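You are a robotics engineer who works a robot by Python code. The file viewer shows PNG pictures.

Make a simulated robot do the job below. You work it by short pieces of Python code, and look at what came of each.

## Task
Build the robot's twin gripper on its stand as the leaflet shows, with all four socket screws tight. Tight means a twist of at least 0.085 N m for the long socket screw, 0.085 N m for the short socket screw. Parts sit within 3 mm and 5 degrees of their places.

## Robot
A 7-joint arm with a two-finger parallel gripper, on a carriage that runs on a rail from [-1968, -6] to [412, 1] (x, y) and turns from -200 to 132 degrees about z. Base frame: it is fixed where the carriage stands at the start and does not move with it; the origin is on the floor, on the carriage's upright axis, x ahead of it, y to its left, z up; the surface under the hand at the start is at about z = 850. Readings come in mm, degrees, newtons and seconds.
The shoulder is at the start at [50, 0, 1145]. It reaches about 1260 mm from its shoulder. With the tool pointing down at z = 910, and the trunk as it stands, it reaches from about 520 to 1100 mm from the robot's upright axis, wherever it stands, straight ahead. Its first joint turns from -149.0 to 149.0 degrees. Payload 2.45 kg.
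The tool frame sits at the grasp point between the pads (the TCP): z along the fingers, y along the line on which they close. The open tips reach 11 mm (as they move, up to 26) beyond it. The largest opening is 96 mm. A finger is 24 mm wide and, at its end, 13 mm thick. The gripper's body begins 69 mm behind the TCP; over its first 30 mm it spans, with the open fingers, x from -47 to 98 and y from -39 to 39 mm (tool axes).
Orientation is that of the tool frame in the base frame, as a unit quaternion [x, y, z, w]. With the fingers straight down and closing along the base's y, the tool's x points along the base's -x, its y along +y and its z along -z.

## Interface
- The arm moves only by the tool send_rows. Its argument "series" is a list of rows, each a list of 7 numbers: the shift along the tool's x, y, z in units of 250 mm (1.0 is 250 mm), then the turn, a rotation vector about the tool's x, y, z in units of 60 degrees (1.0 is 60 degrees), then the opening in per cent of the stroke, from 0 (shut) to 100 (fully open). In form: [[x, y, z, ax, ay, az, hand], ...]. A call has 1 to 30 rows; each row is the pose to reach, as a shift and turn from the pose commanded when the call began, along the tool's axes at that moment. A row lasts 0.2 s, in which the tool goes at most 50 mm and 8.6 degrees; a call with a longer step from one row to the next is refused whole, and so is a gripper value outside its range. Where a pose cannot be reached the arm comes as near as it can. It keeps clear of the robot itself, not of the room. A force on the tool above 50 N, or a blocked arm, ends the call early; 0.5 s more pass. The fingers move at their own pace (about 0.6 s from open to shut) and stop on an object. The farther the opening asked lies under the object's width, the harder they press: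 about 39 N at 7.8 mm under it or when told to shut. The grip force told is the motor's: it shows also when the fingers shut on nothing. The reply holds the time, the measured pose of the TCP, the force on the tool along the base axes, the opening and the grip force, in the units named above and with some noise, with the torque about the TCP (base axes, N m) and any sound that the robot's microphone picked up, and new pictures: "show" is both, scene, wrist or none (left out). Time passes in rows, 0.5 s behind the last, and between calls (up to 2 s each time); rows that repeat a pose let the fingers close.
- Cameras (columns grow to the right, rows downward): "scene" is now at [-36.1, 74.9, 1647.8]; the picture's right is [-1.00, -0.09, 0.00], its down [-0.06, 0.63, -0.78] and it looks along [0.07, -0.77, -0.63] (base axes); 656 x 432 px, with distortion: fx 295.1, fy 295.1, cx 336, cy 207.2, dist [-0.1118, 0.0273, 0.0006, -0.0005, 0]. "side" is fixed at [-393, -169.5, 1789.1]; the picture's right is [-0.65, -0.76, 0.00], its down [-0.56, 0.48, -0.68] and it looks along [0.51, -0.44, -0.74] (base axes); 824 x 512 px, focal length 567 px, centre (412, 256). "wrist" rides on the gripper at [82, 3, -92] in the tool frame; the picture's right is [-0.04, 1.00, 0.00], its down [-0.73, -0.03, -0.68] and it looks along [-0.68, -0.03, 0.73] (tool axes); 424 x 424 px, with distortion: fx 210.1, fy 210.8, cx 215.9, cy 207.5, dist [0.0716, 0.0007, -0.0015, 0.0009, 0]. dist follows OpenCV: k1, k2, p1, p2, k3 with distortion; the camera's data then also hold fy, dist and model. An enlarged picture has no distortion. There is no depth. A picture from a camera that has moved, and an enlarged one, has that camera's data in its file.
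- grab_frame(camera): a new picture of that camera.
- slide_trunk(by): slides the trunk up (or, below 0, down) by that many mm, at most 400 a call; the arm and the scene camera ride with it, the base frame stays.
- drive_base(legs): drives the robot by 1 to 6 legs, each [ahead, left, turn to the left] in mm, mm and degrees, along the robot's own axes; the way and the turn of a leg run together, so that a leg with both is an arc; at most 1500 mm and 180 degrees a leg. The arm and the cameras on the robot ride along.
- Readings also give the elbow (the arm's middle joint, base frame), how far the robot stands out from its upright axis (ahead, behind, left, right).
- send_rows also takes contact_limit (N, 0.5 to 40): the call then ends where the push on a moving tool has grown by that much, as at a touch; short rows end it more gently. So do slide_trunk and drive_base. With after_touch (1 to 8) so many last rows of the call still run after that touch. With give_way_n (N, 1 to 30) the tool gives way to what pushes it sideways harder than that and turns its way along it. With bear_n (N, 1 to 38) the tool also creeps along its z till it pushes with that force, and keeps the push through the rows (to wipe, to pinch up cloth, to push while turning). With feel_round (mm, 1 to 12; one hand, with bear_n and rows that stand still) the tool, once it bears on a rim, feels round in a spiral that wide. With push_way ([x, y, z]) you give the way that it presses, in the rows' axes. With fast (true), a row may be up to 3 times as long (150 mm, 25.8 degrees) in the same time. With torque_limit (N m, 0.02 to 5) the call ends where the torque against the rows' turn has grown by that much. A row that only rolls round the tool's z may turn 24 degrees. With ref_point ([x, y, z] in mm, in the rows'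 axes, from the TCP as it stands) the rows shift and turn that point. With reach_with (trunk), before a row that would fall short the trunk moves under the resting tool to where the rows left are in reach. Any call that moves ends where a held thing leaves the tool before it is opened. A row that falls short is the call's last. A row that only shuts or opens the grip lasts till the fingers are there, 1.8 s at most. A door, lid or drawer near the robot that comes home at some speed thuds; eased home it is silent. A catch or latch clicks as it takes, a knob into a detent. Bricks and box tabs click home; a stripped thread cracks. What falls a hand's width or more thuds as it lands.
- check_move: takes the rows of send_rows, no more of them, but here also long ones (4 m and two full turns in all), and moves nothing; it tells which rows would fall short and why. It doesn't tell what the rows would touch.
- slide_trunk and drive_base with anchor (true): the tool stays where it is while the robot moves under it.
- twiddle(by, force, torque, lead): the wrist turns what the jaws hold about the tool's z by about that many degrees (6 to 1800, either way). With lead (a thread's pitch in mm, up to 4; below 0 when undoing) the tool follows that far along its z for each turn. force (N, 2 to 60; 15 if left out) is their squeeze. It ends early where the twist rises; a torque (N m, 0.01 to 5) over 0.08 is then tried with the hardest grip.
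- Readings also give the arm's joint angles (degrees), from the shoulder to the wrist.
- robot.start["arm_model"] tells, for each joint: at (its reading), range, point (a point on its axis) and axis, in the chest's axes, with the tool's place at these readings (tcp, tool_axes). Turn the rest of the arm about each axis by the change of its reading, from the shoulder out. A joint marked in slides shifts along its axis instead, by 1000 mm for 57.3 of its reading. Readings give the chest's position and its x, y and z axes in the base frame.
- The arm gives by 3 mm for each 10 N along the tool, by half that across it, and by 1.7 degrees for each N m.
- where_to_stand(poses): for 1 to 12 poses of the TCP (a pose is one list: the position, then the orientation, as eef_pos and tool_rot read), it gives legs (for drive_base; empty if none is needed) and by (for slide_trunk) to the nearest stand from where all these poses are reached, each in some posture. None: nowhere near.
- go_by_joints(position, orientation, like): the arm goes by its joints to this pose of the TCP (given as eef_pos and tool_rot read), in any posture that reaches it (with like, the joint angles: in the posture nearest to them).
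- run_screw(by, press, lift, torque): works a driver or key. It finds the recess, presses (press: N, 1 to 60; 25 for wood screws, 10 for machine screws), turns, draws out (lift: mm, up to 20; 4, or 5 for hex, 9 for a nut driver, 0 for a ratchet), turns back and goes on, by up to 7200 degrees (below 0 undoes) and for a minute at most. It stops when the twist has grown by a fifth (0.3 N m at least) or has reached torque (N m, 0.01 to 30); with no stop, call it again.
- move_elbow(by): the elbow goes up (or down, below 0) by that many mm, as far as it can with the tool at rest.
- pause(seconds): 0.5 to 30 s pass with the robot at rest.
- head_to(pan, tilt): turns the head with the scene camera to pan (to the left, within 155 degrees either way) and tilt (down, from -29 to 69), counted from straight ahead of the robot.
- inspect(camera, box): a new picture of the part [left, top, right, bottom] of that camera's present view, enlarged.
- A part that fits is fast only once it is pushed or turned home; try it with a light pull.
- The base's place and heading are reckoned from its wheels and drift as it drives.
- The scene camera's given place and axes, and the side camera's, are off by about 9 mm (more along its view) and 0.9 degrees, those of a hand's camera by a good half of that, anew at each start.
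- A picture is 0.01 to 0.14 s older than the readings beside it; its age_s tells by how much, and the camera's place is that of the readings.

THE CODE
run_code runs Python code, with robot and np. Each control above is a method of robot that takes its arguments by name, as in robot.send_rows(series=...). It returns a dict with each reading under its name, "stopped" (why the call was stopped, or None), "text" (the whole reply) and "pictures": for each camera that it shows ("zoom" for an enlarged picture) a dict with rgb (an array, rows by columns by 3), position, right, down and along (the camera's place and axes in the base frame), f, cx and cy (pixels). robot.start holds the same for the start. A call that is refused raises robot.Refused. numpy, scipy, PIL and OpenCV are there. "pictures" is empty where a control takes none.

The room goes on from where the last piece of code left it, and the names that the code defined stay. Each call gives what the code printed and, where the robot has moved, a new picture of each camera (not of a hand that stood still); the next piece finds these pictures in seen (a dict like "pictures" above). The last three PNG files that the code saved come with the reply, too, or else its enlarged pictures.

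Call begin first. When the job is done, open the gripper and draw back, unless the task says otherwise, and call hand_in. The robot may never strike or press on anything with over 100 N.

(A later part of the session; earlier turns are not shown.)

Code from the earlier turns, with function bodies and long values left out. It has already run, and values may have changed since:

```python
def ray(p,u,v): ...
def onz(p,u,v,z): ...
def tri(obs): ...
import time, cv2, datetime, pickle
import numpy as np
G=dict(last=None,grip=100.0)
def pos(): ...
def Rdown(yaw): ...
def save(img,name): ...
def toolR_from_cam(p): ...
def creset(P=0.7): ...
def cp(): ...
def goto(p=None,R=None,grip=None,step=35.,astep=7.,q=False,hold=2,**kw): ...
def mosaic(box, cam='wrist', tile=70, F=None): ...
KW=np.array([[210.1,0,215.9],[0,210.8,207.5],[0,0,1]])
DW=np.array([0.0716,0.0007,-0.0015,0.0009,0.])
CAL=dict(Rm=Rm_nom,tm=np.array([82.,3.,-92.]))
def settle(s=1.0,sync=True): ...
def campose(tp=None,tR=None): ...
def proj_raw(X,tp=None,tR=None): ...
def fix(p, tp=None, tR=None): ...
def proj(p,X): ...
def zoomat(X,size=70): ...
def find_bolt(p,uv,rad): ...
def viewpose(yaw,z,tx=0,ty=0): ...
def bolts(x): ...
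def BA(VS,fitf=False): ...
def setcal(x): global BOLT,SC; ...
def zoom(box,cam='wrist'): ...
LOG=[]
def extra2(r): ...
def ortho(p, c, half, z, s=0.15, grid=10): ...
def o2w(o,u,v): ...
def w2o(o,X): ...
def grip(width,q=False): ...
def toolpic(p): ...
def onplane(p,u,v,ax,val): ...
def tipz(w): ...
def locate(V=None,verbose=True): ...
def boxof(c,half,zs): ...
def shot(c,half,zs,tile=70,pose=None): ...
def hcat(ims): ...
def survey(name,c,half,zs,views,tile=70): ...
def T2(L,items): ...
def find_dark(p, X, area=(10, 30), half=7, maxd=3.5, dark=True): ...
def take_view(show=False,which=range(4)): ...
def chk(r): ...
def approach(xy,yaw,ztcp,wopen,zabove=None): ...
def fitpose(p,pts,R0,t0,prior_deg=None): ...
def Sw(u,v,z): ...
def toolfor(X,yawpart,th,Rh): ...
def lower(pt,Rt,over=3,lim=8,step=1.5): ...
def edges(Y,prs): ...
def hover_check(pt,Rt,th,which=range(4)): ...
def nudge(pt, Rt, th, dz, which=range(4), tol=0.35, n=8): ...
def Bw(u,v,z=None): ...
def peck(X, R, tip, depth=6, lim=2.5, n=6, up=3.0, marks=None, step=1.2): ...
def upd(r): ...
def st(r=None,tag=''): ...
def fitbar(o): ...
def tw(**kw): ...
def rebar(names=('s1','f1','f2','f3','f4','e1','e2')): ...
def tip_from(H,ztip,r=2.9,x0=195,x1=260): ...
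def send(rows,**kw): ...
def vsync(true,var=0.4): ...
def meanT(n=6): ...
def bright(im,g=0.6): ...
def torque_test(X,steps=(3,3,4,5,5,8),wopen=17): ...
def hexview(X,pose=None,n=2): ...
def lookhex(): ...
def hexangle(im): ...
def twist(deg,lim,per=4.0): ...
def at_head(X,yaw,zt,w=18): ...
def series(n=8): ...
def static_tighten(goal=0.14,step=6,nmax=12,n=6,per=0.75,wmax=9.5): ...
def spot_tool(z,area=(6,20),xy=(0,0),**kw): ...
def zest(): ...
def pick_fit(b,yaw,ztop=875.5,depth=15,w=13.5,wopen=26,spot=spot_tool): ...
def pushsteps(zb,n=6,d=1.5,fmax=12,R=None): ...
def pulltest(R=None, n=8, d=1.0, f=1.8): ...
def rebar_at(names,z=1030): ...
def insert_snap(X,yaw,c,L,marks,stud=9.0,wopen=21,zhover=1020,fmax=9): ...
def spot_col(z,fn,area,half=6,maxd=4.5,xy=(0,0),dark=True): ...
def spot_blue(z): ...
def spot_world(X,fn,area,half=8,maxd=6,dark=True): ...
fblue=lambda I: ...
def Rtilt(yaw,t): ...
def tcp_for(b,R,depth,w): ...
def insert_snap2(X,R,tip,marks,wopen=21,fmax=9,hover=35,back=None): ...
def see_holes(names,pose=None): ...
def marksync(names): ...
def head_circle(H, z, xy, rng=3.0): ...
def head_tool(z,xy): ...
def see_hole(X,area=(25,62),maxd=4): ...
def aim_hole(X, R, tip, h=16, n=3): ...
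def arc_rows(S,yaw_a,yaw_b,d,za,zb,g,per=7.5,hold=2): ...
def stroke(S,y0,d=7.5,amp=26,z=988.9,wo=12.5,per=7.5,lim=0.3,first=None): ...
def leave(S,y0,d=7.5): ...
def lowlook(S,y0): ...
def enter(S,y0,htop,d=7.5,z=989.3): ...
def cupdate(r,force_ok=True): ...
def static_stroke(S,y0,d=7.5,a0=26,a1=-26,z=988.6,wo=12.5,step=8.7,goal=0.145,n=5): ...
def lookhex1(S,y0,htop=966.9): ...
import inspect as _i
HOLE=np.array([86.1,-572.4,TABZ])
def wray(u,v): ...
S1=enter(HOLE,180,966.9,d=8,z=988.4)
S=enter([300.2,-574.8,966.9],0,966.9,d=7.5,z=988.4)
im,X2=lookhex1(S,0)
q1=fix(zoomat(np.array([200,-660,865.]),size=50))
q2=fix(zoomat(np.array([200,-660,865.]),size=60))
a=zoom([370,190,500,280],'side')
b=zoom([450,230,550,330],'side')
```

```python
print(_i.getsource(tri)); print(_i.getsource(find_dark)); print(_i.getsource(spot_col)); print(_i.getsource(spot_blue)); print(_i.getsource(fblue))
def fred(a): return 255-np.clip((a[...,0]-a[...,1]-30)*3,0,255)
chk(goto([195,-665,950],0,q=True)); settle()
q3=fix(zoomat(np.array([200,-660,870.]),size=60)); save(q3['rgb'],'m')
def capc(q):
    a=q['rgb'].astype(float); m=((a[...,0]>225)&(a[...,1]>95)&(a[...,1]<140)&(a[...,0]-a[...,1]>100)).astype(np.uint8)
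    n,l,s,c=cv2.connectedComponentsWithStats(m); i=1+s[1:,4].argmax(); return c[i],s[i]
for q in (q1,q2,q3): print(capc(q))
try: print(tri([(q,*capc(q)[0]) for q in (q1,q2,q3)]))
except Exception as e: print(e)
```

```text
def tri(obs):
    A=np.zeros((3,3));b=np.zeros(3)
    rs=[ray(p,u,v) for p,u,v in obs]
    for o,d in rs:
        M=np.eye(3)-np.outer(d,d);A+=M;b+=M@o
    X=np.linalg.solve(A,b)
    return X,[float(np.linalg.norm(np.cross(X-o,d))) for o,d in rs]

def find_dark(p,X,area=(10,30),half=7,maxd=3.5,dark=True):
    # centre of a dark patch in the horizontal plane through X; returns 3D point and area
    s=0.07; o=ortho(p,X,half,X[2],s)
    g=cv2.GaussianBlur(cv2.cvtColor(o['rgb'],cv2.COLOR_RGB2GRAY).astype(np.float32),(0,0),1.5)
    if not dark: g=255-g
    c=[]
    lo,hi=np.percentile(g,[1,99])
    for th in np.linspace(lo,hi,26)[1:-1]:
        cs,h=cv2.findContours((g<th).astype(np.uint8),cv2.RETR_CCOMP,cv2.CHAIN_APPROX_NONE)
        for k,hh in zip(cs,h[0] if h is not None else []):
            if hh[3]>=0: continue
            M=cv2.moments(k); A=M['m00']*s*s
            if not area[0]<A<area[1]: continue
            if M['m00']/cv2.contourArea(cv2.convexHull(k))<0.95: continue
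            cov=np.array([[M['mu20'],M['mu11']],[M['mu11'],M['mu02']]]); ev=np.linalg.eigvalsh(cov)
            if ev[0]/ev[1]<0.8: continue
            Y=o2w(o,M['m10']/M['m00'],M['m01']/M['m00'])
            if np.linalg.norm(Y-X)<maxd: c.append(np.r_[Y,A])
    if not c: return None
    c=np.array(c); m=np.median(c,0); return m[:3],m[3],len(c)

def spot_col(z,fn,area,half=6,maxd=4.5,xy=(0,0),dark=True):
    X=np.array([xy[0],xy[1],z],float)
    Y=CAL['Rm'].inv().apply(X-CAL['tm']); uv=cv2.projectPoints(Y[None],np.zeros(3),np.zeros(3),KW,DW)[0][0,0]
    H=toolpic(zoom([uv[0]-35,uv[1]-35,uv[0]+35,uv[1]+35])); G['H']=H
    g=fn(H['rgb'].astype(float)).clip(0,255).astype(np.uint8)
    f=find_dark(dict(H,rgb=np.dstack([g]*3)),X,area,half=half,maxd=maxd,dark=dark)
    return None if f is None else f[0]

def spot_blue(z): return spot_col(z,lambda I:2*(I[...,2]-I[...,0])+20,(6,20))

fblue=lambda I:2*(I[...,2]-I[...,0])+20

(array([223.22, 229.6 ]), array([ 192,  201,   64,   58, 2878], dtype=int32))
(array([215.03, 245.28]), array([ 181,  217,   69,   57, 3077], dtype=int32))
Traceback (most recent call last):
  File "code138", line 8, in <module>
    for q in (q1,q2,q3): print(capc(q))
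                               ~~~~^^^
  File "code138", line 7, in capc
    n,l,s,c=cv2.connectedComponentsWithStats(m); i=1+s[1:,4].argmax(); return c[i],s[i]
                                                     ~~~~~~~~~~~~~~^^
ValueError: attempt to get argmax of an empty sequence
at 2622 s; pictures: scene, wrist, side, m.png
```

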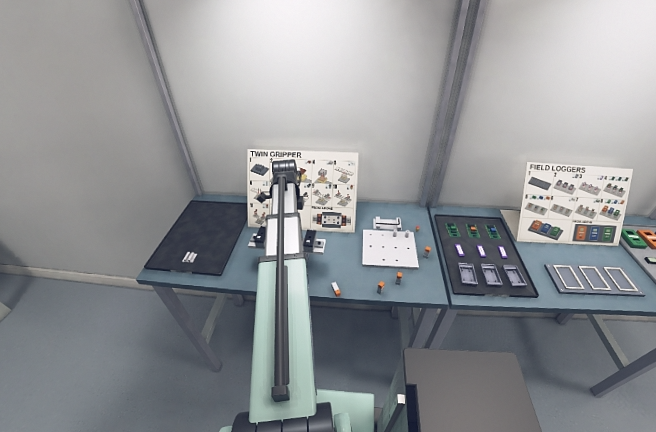

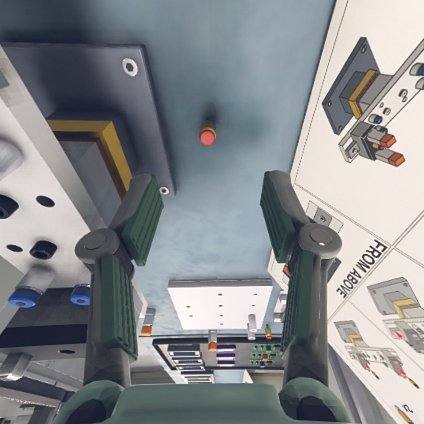

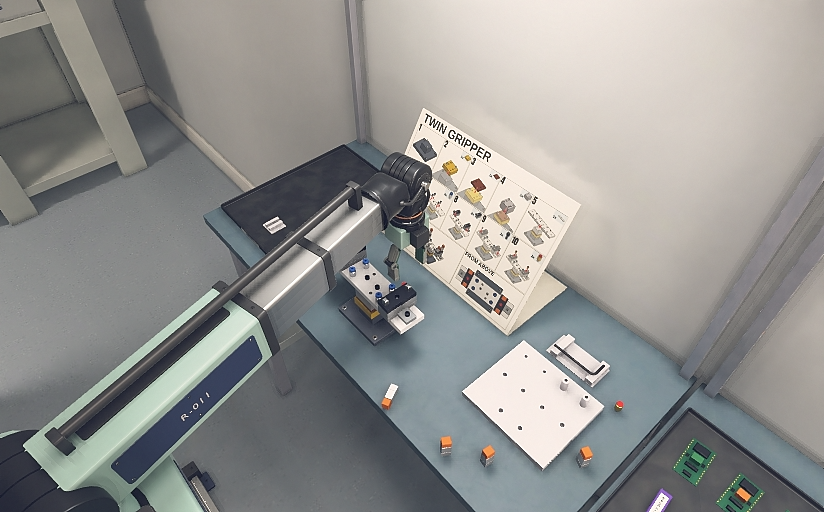

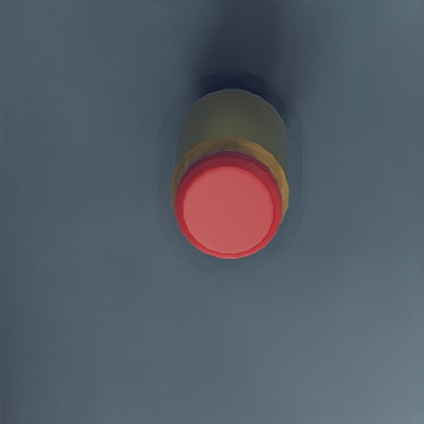

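```python
X,e=tri([(q1,223.2,229.6),(q2,215,245.3),(q3,228,209)]); print(X,e)
def fcap(I): 
    red=(I[...,0]-I[...,1]>0.3*I[...,0])&(I[...,0]-I[...,2]>0.25*I[...,0])&(I[...,2]>0.75*I[...,1])
    return np.where(red,I[...,1]*2,0)
for q in (q1,q2,q3):
    g=fcap(q['rgb'].astype(float)).clip(0,255).astype(np.uint8)
    print(find_dark(dict(q,rgb=np.dstack([g]*3)),X,(45,85),half=9,maxd=5,dark=False))
# widths
for q,(a,b,v) in ((q2,(172,268,205)),(q3,(170,289,193))):
    print(np.linalg.norm(onz(q,a,v,X[2]-4)-onz(q,b,v,X[2]-4)))
print(np.linalg.norm(onz(q3,175,207,X[2])-onz(q3,283,207,X[2])))
print('stud',np.linalg.norm(onz(q2,201,140,853)-onz(q2,253,140,853)))
for v in (125,138,200): 
    o,d=ray(q2,224,v); print(v,[np.round((o+d*(X[0]+r-o[0])/d[0])[2],1) for r in (4,6.5)])
```

```text
[ 201.62 -661.38  874.4 ] [0.34272621765913275, 0.12423989813041247, 0.44736104243941455]
(array([ 201.43, -661.04,  874.4 ]), np.float64(71.55837500000001), 6)
(array([ 201.3 , -661.29,  874.4 ]), np.float64(74.48245000000001), 8)
(array([ 201.44, -661.7 ,  874.4 ]), np.float64(69.02385000000001), 6)
13.223471463319166
12.91761266887113
11.498825291686632
stud 7.63216172382565
125 [np.float64(850.9), np.float64(854.7)]
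138 [np.float64(854.3), np.float64(858.1)]
200 [np.float64(869.6), np.float64(873.1)]
at 2622 s; pictures: none, as the robot has not moved
```

```python
def spot_cap(z): return spot_col(z,fcap,(45,90),half=9,maxd=5,dark=False)
grip(26,q=True)
c=pick_fit([201.4,-661.4],0,ztop=874.4,depth=13,w=13,wopen=26,spot=spot_cap); save(G['H']['rgb'],'m')
```

```text
offset [ 0.55 -0.54 33.25]
offset [ 0.74  0.58 12.57]
grip t 2631.5 p [ 200.6 -661.   886.7] yaw 0.46 zax [-0.004, 0.004, -1.0] F [-0.2, 0.6, -0.1] T [-0.02, -0.01, 0.02] w 13.2 gf 38.6
in hand [ 0.71  0.07 12.57] w 13.2
at 2634 s; pictures: scene, wrist, side, m.png
```

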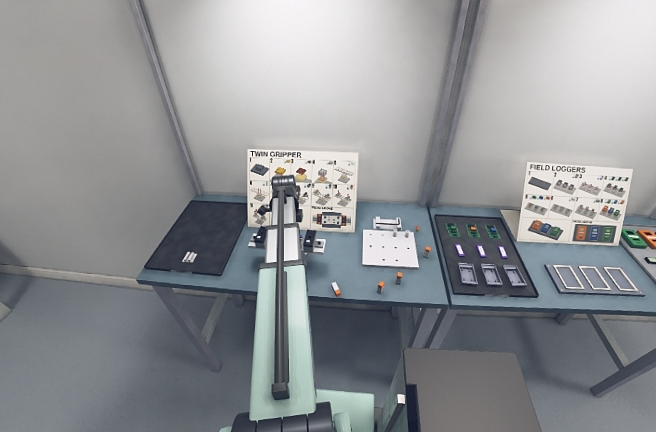

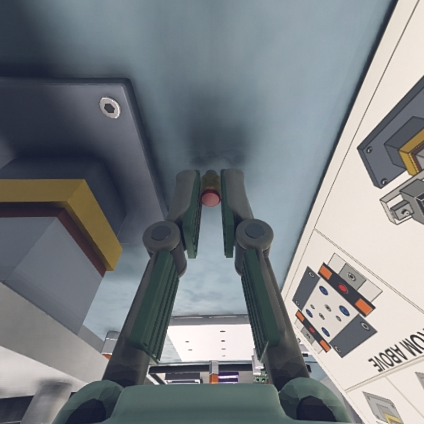

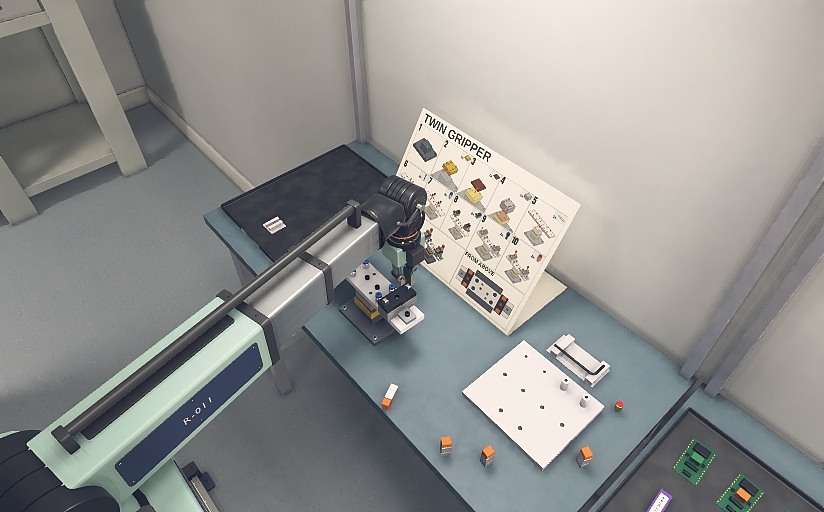

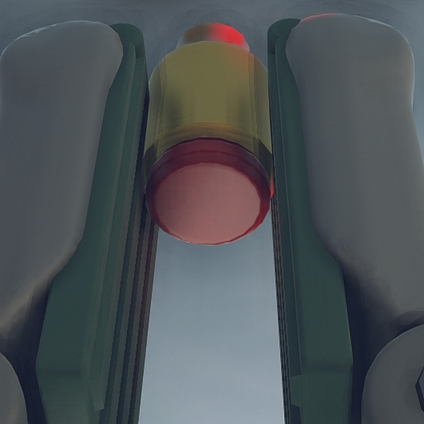

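```python
H=G['H']; print('stud near edge',onz(H,213,23,38.2), 'brass bottom near edge',[onz(H,211,41,z) for z in (28,30,32)])
tipS=np.array([0.7,0.07,38.2])
chk(goto([201,-665,1050],0,q=True)); chk(goto([271,-576,1055],90,q=True)); settle()
X=np.array([271.2,-576,987.]); R90=Rdown(90)
chk(goto(X-R90.apply(tipS)+[0,0,22],90,q=True,step=10)); settle()
q=fix(zoomat(X)); Y=see_hole(X,area=(40,75)); print(Y)
save(hcat([bright(q['rgb'],0.6),cv2.resize(bright(ortho(q,X,12,987,0.06)['rgb'],0.5),(424,424))]),'m')
```

```text
stud near edge [ 3.8  0.2 38.2] brass bottom near edge [array([ 8.34,  0.35, 28.  ]), array([ 7.01,  0.26, 30.  ]), array([ 5.68,  0.17, 32.  ])]
None
at 2642 s; pictures: scene, wrist, side, m.png
```

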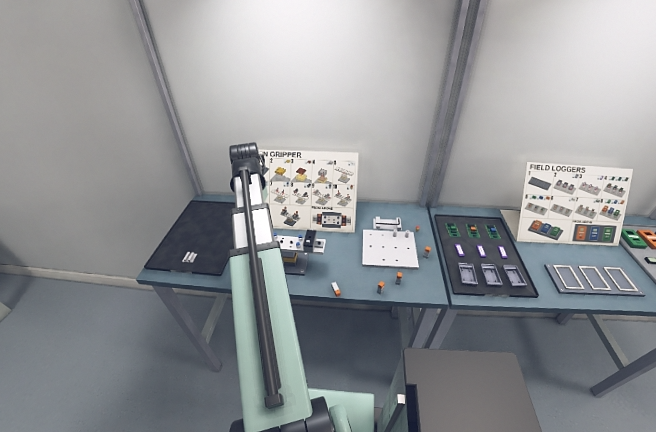

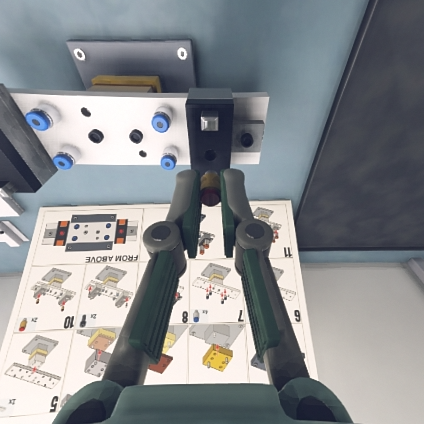

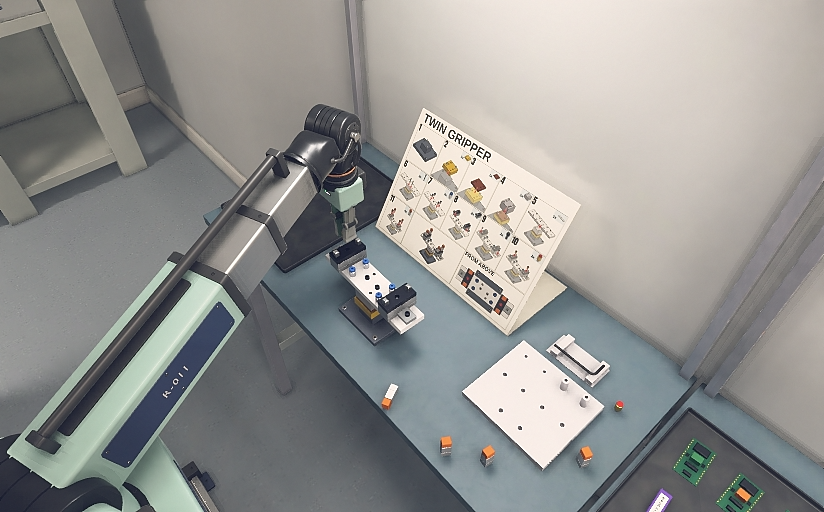

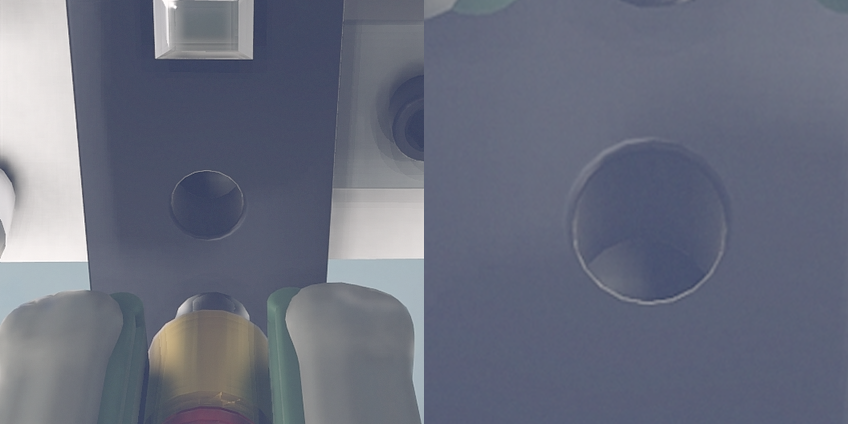

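```python
def ring(q,X,rads=(4.3,4.45,4.6),rng=3.5):
    s=0.06; o=ortho(q,X,10,X[2],s); g=o['rgb'].astype(np.float32).mean(2)
    h=np.abs(cv2.GaussianBlur(g,(0,0),1.5)-cv2.GaussianBlur(g,(0,0),4)); h=np.sqrt(h); n=g.shape[0]
    k=int(rng/s); du,dv=np.meshgrid(np.arange(-k,k+1),np.arange(-k,k+1)); best=(-1,)
    for rad in rads:
        sc=np.zeros(du.shape)
        for a in np.linspace(0,2*np.pi,90,endpoint=False):
            sc+=h[np.round(n/2+dv+rad/s*np.sin(a)).astype(int),np.round(n/2+du+rad/s*np.cos(a)).astype(int)]
        i=np.unravel_index(sc.argmax(),sc.shape)
        if sc[i]>best[0]: best=(sc[i],n/2+du[i],n/2+dv[i],rad)
    im=bright(o['rgb'],0.5).astype(np.uint8).copy(); cv2.circle(im,(int(best[1]),int(best[2])),int(best[3]/s),(255,0,0),1); G['dbg']=im
    return o2w(o,best[1],best[2])
def aim_ring(X,R,tip,h=15,n=3):
    est=[];ims=[]; X=np.array(X,float)
    for k in range(n):
        chk(goto(X-R.apply(tip)+[0,0,h+2*(n-1-k)],R,step=6,q=True)); settle(0.6)
        Y=ring(fix(zoomat(X)),X); est.append(Y); X=np.mean(est,0); print('  hole at',Y); ims.append(G['dbg'])
    save(hcat(ims),'m'); return X
X=aim_ring(X,R90,tipS); print(X)
```

```text
hole at [ 270.49 -575.05  987.  ]
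  hole at [ 271.7  -575.72  987.  ]
  hole at [ 271.35 -575.58  987.  ]
[ 271.18 -575.45  987.  ]
at 2646 s; pictures: scene, wrist, side, m.png
```

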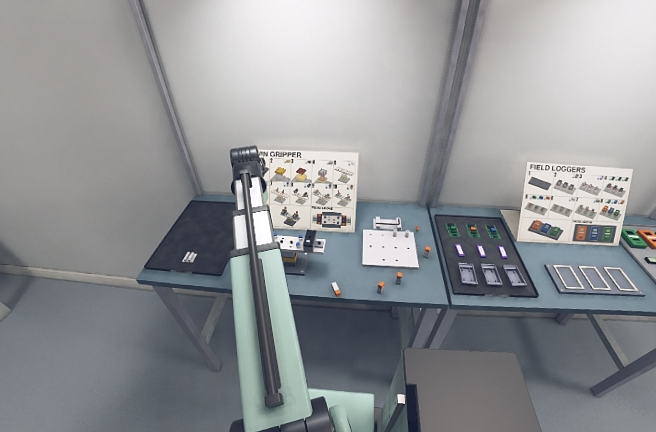

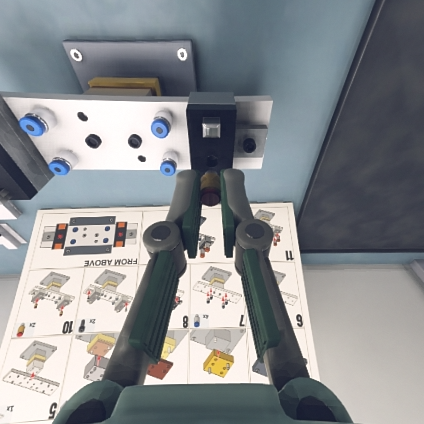

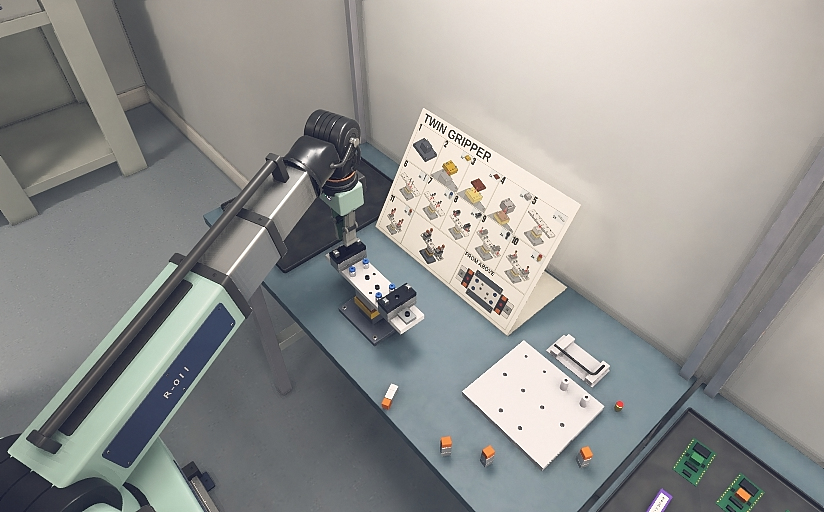

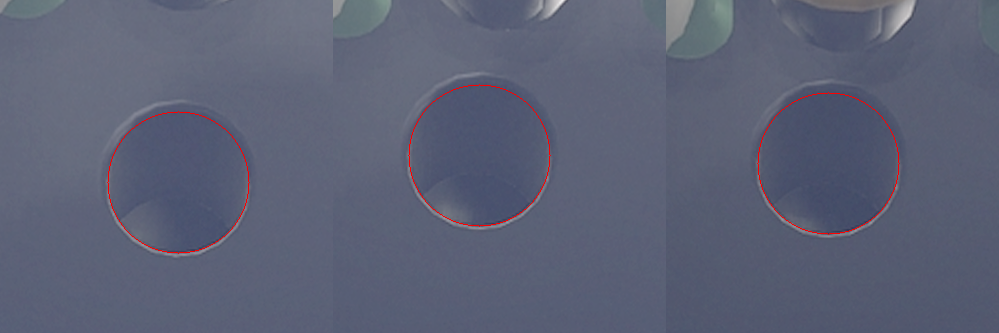

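```python
def push_snap(zb,fmax=9,n=9,dz=1.2):
    n0=len(LOG); F=np.zeros(3)
    for k in range(n):
        r=goto(cp()-[0,0,dz],None,step=dz/2,q=True,hold=3)
        F=np.array(r['mean force']); snap=[l['text'][l['text'].find('heard'):][:40] for l in LOG[n0:] if 'heard' in l['text']]
        print('  cmd %.1f meas %.1f'%(zb-cp()[2],zb-pos()[2]),'F',F,'T',r['wrist_torque'],snap)
        if F[2]>fmax or r['stopped'] or (snap and F[2]>4): break
    return bool(snap),F
X=np.array([271.2,-575.7,987]); zb=(X-R90.apply(tipS))[2]
n0=len(LOG); ok=peck(X,R90,tipS,depth=5,lim=3); print(ok,[l['text'][l['text'].find('heard'):][:40] for l in LOG[n0:] if 'heard' in l['text']])
if ok: sn,F=push_snap(zb,fmax=7)
q=fix(zoomat(X+[0,0,5])); save(bright(q['rgb'],0.7),'m')
```

```text
>> stopped in row 9: contact
STOP t 2650.2 p [ 270.8 -577.8 1022.3] yaw 90.00 zax [-0.004, 0.007, -1.0] F [0.3, -0.9, 0.6] T [0.01, 0.0, -0.01] w 13.2 gf 38.6
 peck 0 dz -2.9 xy [-0.33 -1.4 ] F [0.3, -0.9, 0.6]
True []
  cmd 4.1 meas 3.2 F [-0.12 -0.07  0.02] T [0.01, -0.01, 0.02] []
  cmd 5.3 meas 4.9 F [-0.02 -0.27 -0.17] T [0.02, -0.03, 0.01] []
  cmd 6.5 meas 6.0 F [-0.1  -0.1   0.02] T [-0.01, 0.0, 0.02] []
  cmd 7.7 meas 6.0 F [-0.17  0.23 -0.09] T [0.01, 0.01, 0.0] []
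  cmd 8.9 meas 8.0 F [ 0.27 -0.23  0.06] T [0.04, 0.0, -0.02] []
   >> heard: snap
  cmd 10.1 meas 7.9 F [ 2.65 -0.28  2.81] T [-0.05, -0.07, -0.03] ['heard: snap']
!! off target [-1.3 -0.5 -3.3]
  cmd 11.3 meas 8.0 F [1.62 0.27 8.15] T [-0.03, -0.03, -0.01] ['heard: snap']
at 2662 s; pictures: scene, wrist, side, m.png
```

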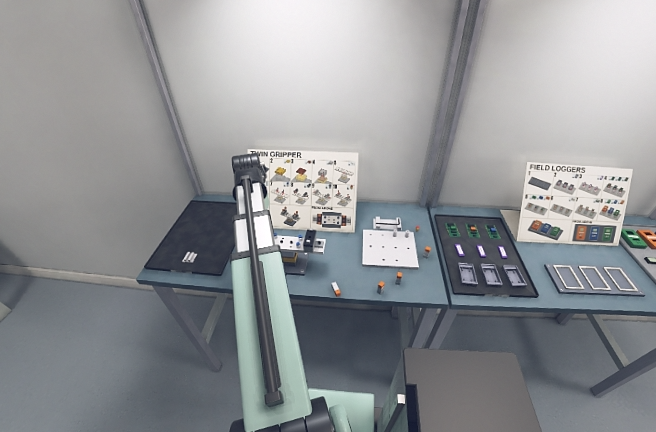

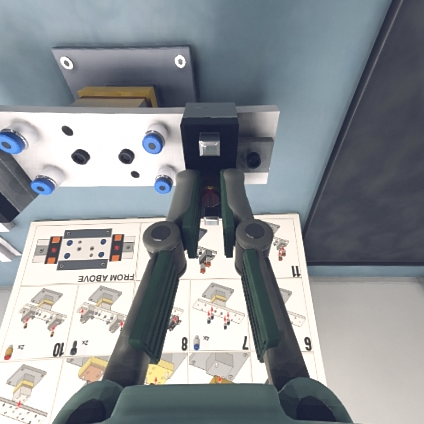

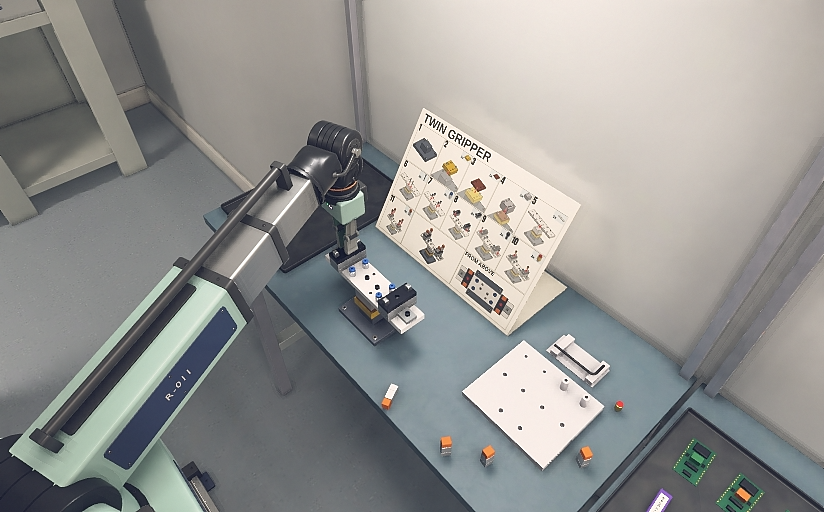

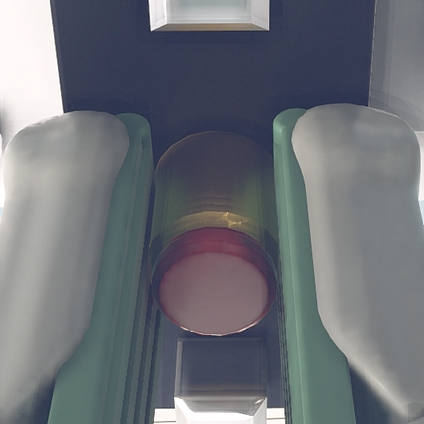

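```python
goto(cp()+[0,0,2],step=1,q=True); hold=pulltest(n=5); print('holds',hold)
assert hold
grip(22,q=True); chk(goto(cp()+[0,0,45],step=10,q=True))
chk(goto([60,-570,1065],90,q=True)); 
print(robot.check_move(series=[[*(G['CR'].inv().apply(np.array([-263,-770,887])-cp())/250),0,0,0,25]])['text'][:400])
chk(goto([-200,-680,1000],90,q=True,grip=26/.96)); chk(goto([-263,-735,950],90,q=True)); settle()
q1=fix(zoomat(np.array([-263.2,-769.7,870.]),size=70)); save(q1['rgb'],'m')
print(spot_world(np.array([-263.2,-769.7,874.4]),fcap,(45,90),half=10,dark=False))
```

```text
up z 1017.3 Fz -0.13
  up z 1017.3 Fz -3.1
holds True
every row is in reach
None
at 2678 s; pictures: scene, wrist, side, m.png
```

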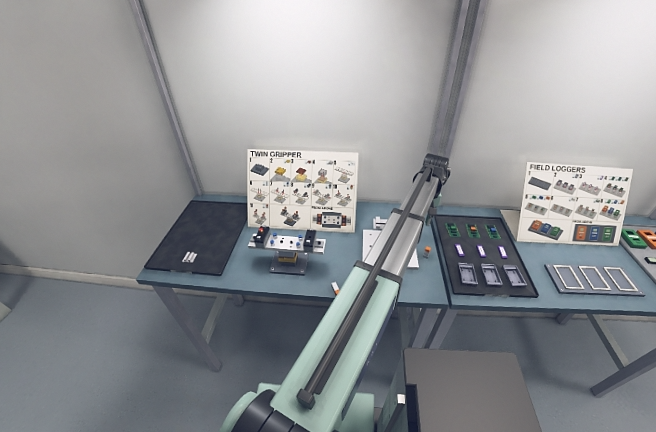

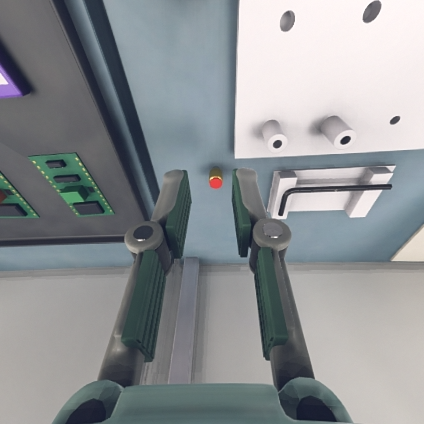

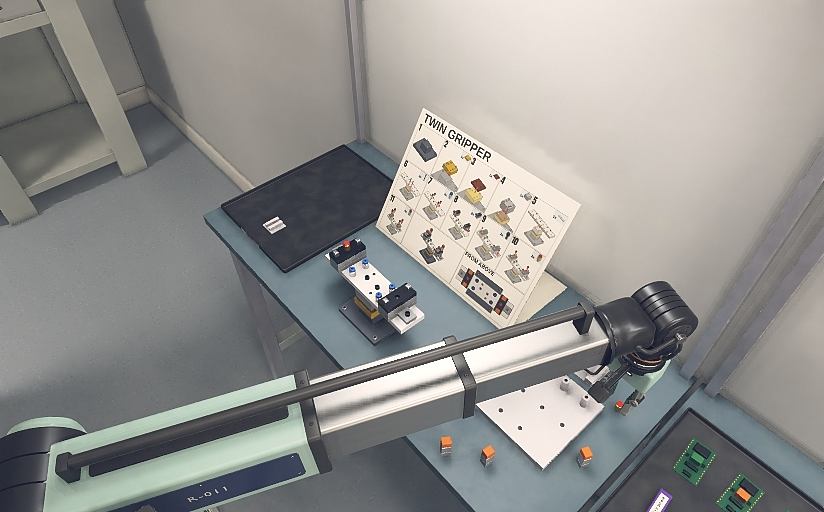

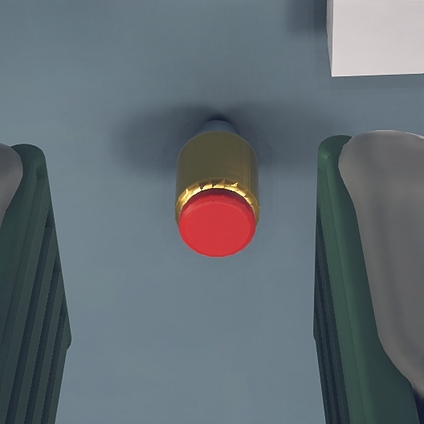

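```python
def cap_circle(H,z,xy,rng=4.0,rads=(5.5,5.65,5.8)):
    z0=z; up=np.sign(H['position'][2]-z); z=z-0.8*up
    o=ortho(H,np.r_[xy,z],12,z,0.06); I=o['rgb'].astype(np.float32); g=cv2.GaussianBlur(-(I[...,0]-I[...,1])/(I.sum(2)+20)*255,(0,0),1.2)
    gx=cv2.Sobel(g,cv2.CV_32F,1,0);gy=cv2.Sobel(g,cv2.CV_32F,0,1); n=g.shape[0]
    dc=(np.r_[xy]-H['position'][:2]); dc/=np.linalg.norm(dc); a0=np.arctan2(dc[1],-dc[0])
    A=a0+np.radians(np.linspace(-85,85,60)); best=(-1e9,)
    k=int(rng/0.06); du,dv=np.meshgrid(np.arange(-k,k+1),np.arange(-k,k+1))
    for rad in rads:
        sc=np.zeros(du.shape)
        for a in A:
            u=np.round(n/2+du+rad/0.06*np.cos(a)).astype(int); v=np.round(n/2+dv+rad/0.06*np.sin(a)).astype(int)
            sc+=np.sqrt(np.clip(gx[v,u]*np.cos(a)+gy[v,u]*np.sin(a),0,None))
        i=np.unravel_index(sc.argmax(),sc.shape)
        if sc[i]>best[0]: best=(sc[i],n/2+du[i],n/2+dv[i],rad)
    im=bright(o['rgb'],0.7).astype(np.uint8).copy(); cv2.circle(im,(int(best[1]),int(best[2])),int(best[3]/0.06),(0,255,0),1); G['dbg']=im
    Y=o2w(o,best[1],best[2]); Y[2]=z0; return Y
def spot_cap2(z):
    X=np.array([0,0,z]); Y=CAL['Rm'].inv().apply(X-CAL['tm']); uv=cv2.projectPoints(Y[None],np.zeros(3),np.zeros(3),KW,DW)[0][0,0]
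    H=toolpic(zoom([uv[0]-35,uv[1]-35,uv[0]+35,uv[1]+35])); G['H']=H
    return cap_circle(H,z,np.zeros(2))
Y=cap_circle(q1,874.4,np.array([-263,-769.])); print(Y)
c=pick_fit(Y[:2],90,ztop=874.4,depth=13,w=13,wopen=23,spot=spot_cap2); save(hcat([G['H']['rgb'],cv2.resize(G['dbg'],(424,424))]),'m')
```

```text
[-262.34 -769.96  874.4 ]
offset [ 0.54 -0.84 32.65]
offset [ 0.06  0.3  13.23]
grip t 2685.9 p [-262.3 -769.4  887.8] yaw 90.00 zax [0.001, 0.001, -1.0] F [0.6, 0.3, -0.7] T [-0.02, 0.02, -0.01] w 12.5 gf 39.2
in hand [-0.24  0.06 13.23] w 12.5
at 2688 s; pictures: scene, wrist, side, m.png
```

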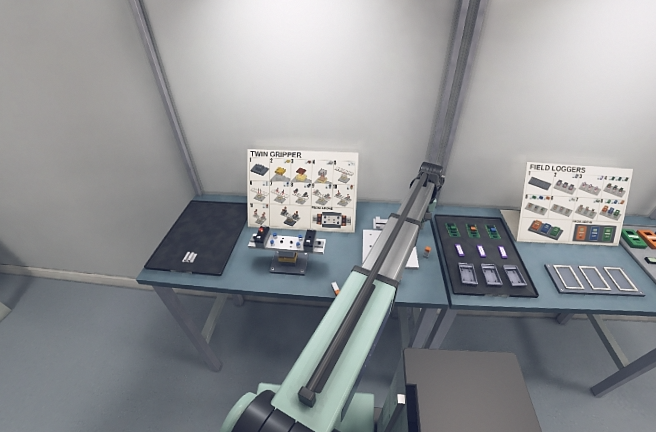

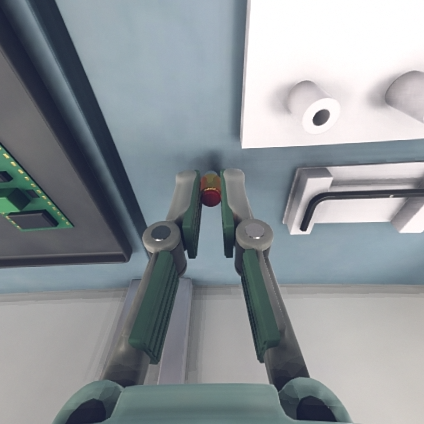

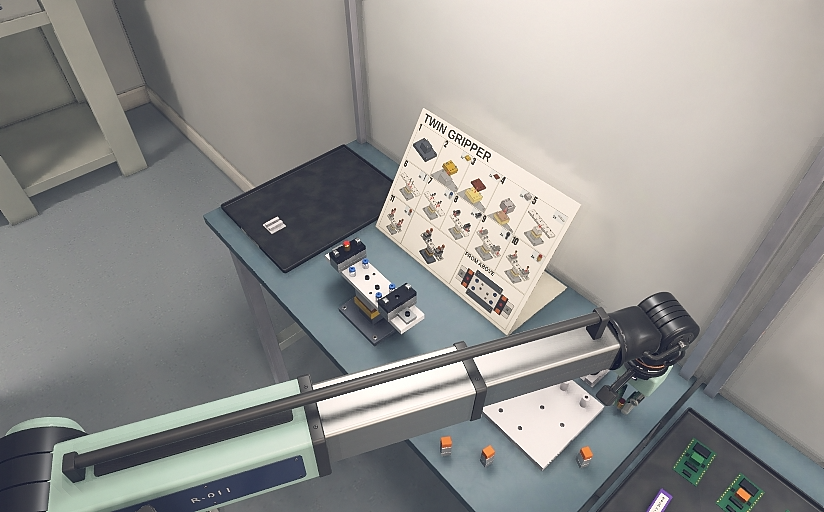

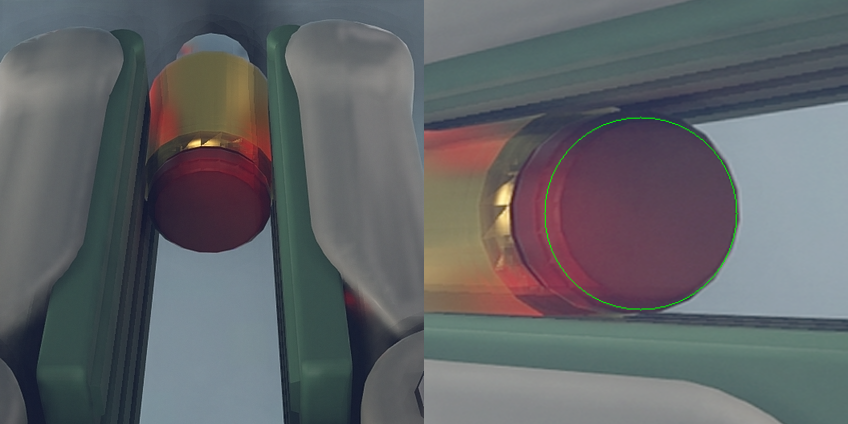

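```python
H=G['H']; e=onz(H,213,33,38.8); print('stud near edge',e)
tipS=np.array([(e[0]-3.15-0.24)/2,0.07,38.8]); print(tipS)
chk(goto([-262,-750,1000],90,q=True)); chk(goto([0,-620,1065],90,q=True)); chk(goto([115,-573,1060],90,q=True)); settle()
X=np.array([115.2,-572.5,987.]); chk(goto(X-R90.apply(tipS)+[0,0,22],90,q=True,step=10)); settle()
X=aim_ring(X,R90,tipS); print(X)
```

```text
stud near edge [ 2.94  0.15 38.8 ]
[-0.23  0.07 38.8 ]
!! off target [3.7 1.7 0.6]
  hole at [ 116.41 -571.73  987.  ]
  hole at [ 116.   -571.92  987.  ]
  hole at [ 116.28 -572.13  987.  ]
[ 116.23 -571.93  987.  ]
at 2701 s; pictures: scene, wrist, side, m.png
```

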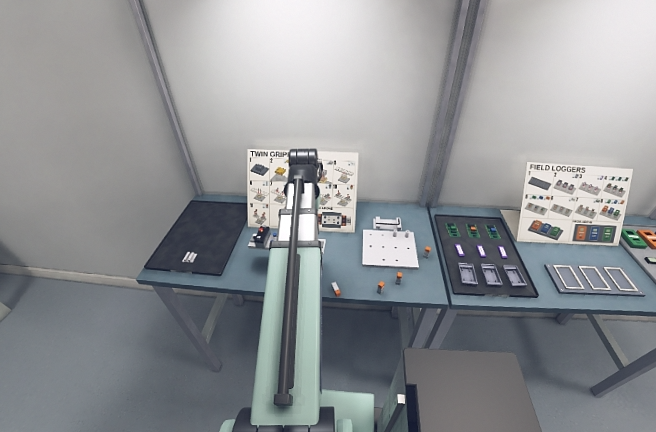

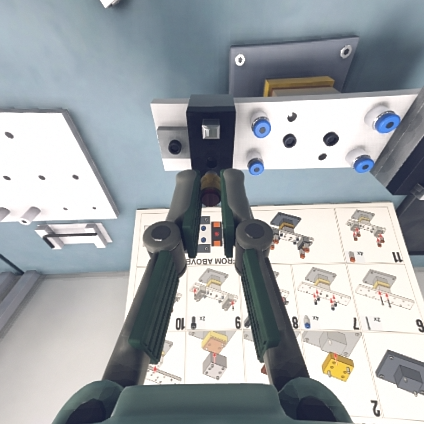

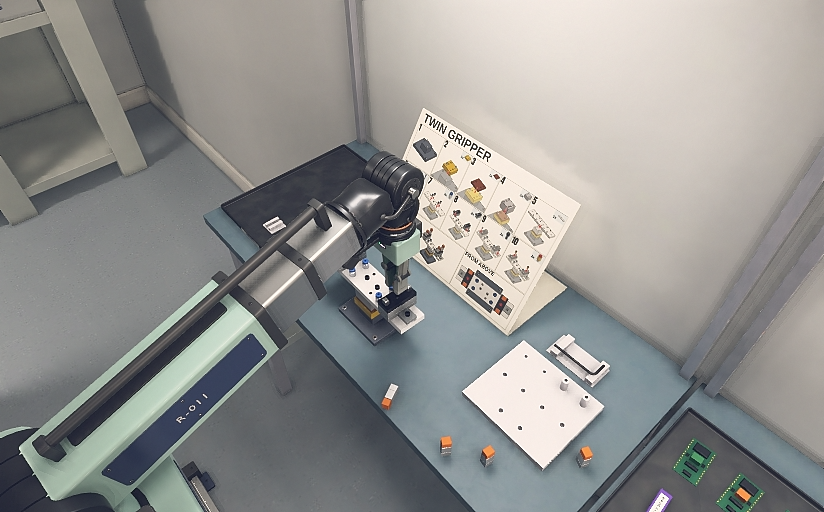

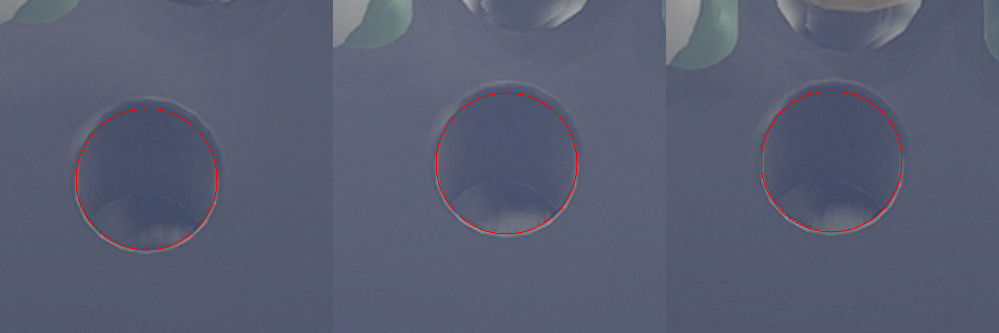

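```python
X=np.array([116.2,-572.2,987]); zb=(X-R90.apply(tipS))[2]
ok=peck(X,R90,tipS,depth=5,lim=3); print(ok)
assert ok
sn,F=push_snap(zb,fmax=7)
q=fix(zoomat(X+[0,0,5])); save(bright(q['rgb'],0.7),'m')
assert sn
goto(cp()+[0,0,max(0,F[2]*0.3-0.5)],step=1,q=True); hold=pulltest(n=5); print('holds',hold)
assert hold
grip(22,q=True); chk(goto(cp()+[0,0,45],step=10,q=True))
```

```text
peck 0 dz -3.1 xy [-1.63 -1.23] F [1.3, -1.0, 1.7]
True
  cmd 6.2 meas 6.5 F [ 0.56 -0.35 -0.04] T [-0.01, 0.01, 0.01] []
  cmd 7.4 meas 6.1 F [-0.16  0.46 -0.19] T [0.01, -0.01, -0.04] []
  cmd 8.6 meas 5.8 F [-0.01  0.13 -0.44] T [-0.02, 0.04, 0.02] []
  cmd 9.8 meas 8.2 F [ 0.25 -2.56  1.16] T [-0.08, 0.0, 0.01] []
   >> heard: snap
  cmd 11.0 meas 8.3 F [-0.9  -1.05  5.12] T [-0.05, 0.0, -0.02] ['heard: snap']
  up z 1017.7 Fz 0.62
  up z 1017.7 Fz -2.99
holds True
at 2722 s; pictures: scene, wrist, side, m.png
```

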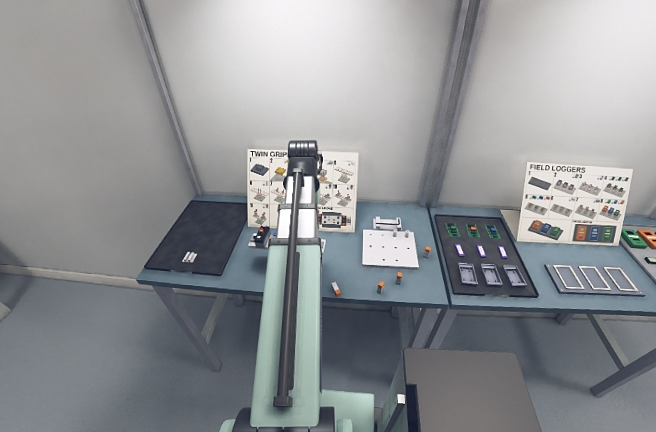

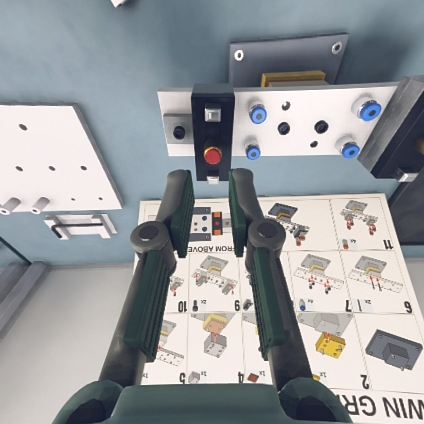

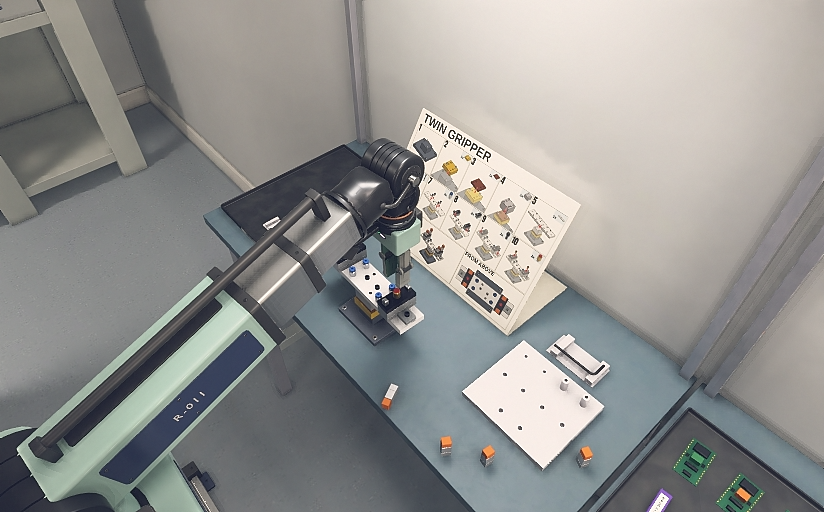

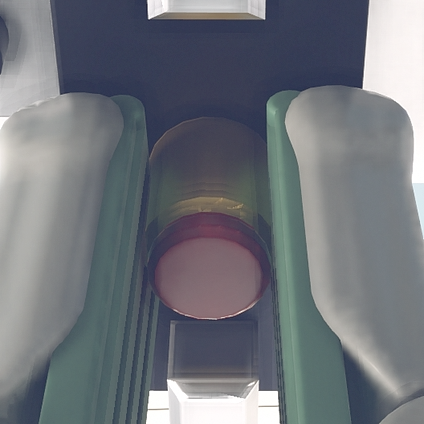

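```python
chk(goto([190,-690,1065],90,q=True,grip=95)); chk(goto([190,-700,990],90,q=True)); settle()
def lz(X,size=70): return cv2.rotate(zoomat(np.array(X,float),size=size)['rgb'],cv2.ROTATE_180)
a=lz([205,-757,895]); 
chk(goto([330,-700,990],90,q=True)); settle(); b=lz([345,-757,895]); b2=lz([318,-768,920],size=40)
chk(goto([190,-700,990],90,q=True)); chk(goto([60,-700,990],90,q=True)); settle(); c=lz([105,-752,887]); d=lz([25,-752,887])
save(hcat([a,b,b2]),'l1'); save(hcat([c,d]),'l2')
```

```text
at 2734 s; pictures: scene, wrist, side, l1.png, l2.png
```

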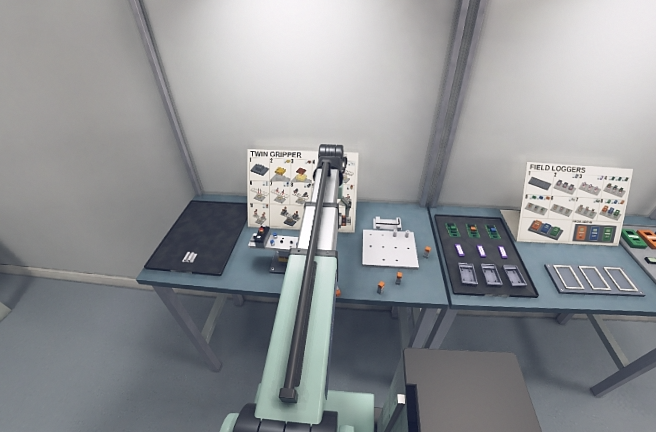

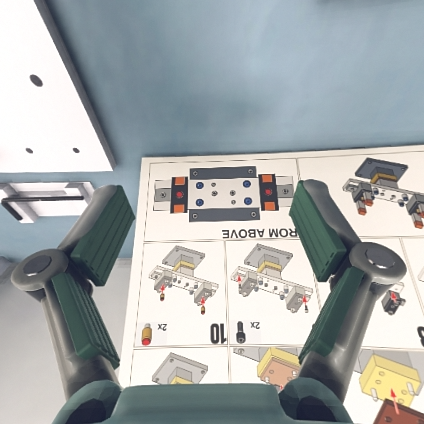

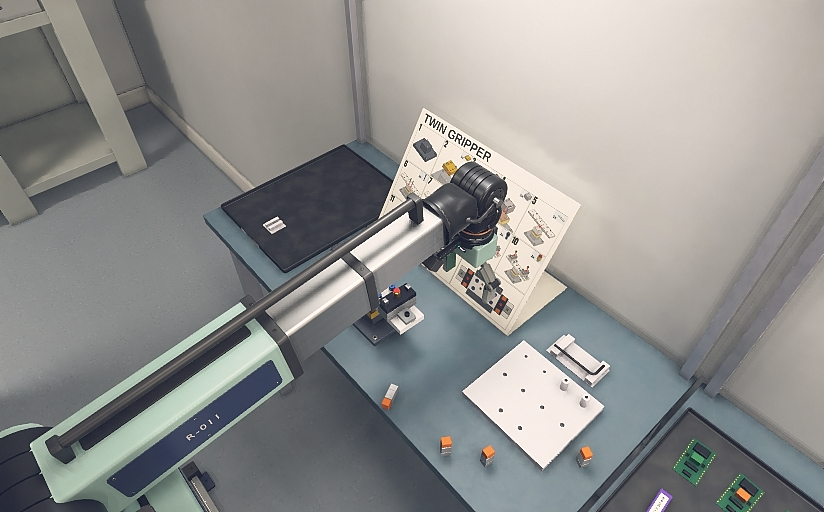

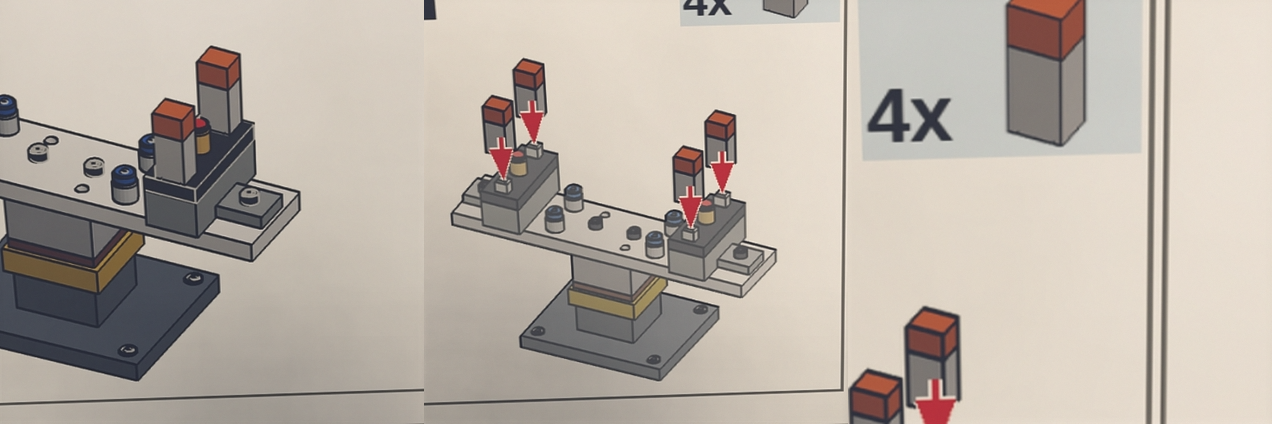

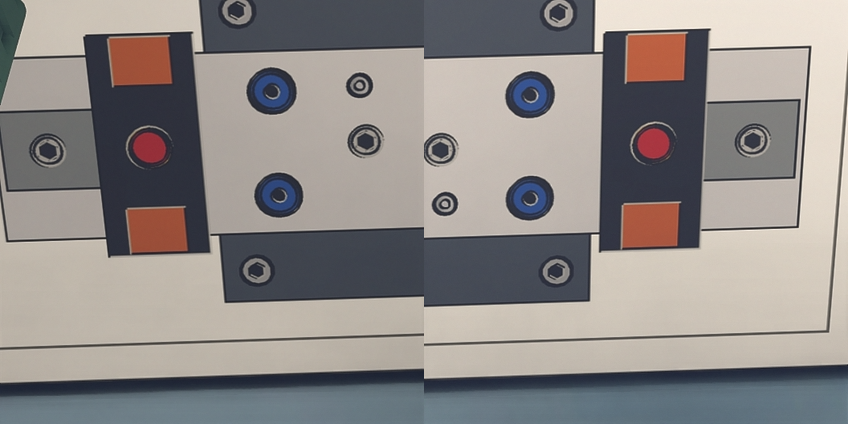

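```python
FP={'f2':np.array([-116,-483,892.]),'f3':np.array([-175,-523,892.]),'f4':np.array([-282,-643,892.])}
chk(goto([-20,-660,1010],90,q=True,grip=60))
chk(goto([20,-560,960],150,q=True)); chk(goto([50,-550,930],240,q=True)); settle()
qL=fix(zoomat(np.array([30,-487,858.]))); 
V={}
for n,X in FP.items():
    V[n]=[]
    for off,yaw in (([0,-15,75],180),([0,-10,75],90)):
        if n=='f2' and yaw==180: chk(goto([0,-550,980],200,q=True))
        chk(goto(X+off,yaw,q=True)); settle(); V[n].append(fix(zoomat(X-[0,0,8])))
save(hcat([qL['rgb']]+[cv2.resize(q['rgb'],(424,424)) for n in V for q in V[n]][:2]),'m1'); save(hcat([q['rgb'] for n in V for q in V[n]][2:]),'m2')
```

```text
!! off target [17.4  8.1 -2.7]
  (cmd/meas differ [-1.4  1.4 -3.2] [-1.7  1.4 -3.3] )
!! off target [ 1.7 -1.4  3.3]
  (cmd/meas differ [ 3.1 -0.4 -0.3] [ 3.  -0.4 -0.4] )
at 2774 s; pictures: scene, wrist, side, m1.png, m2.png
```

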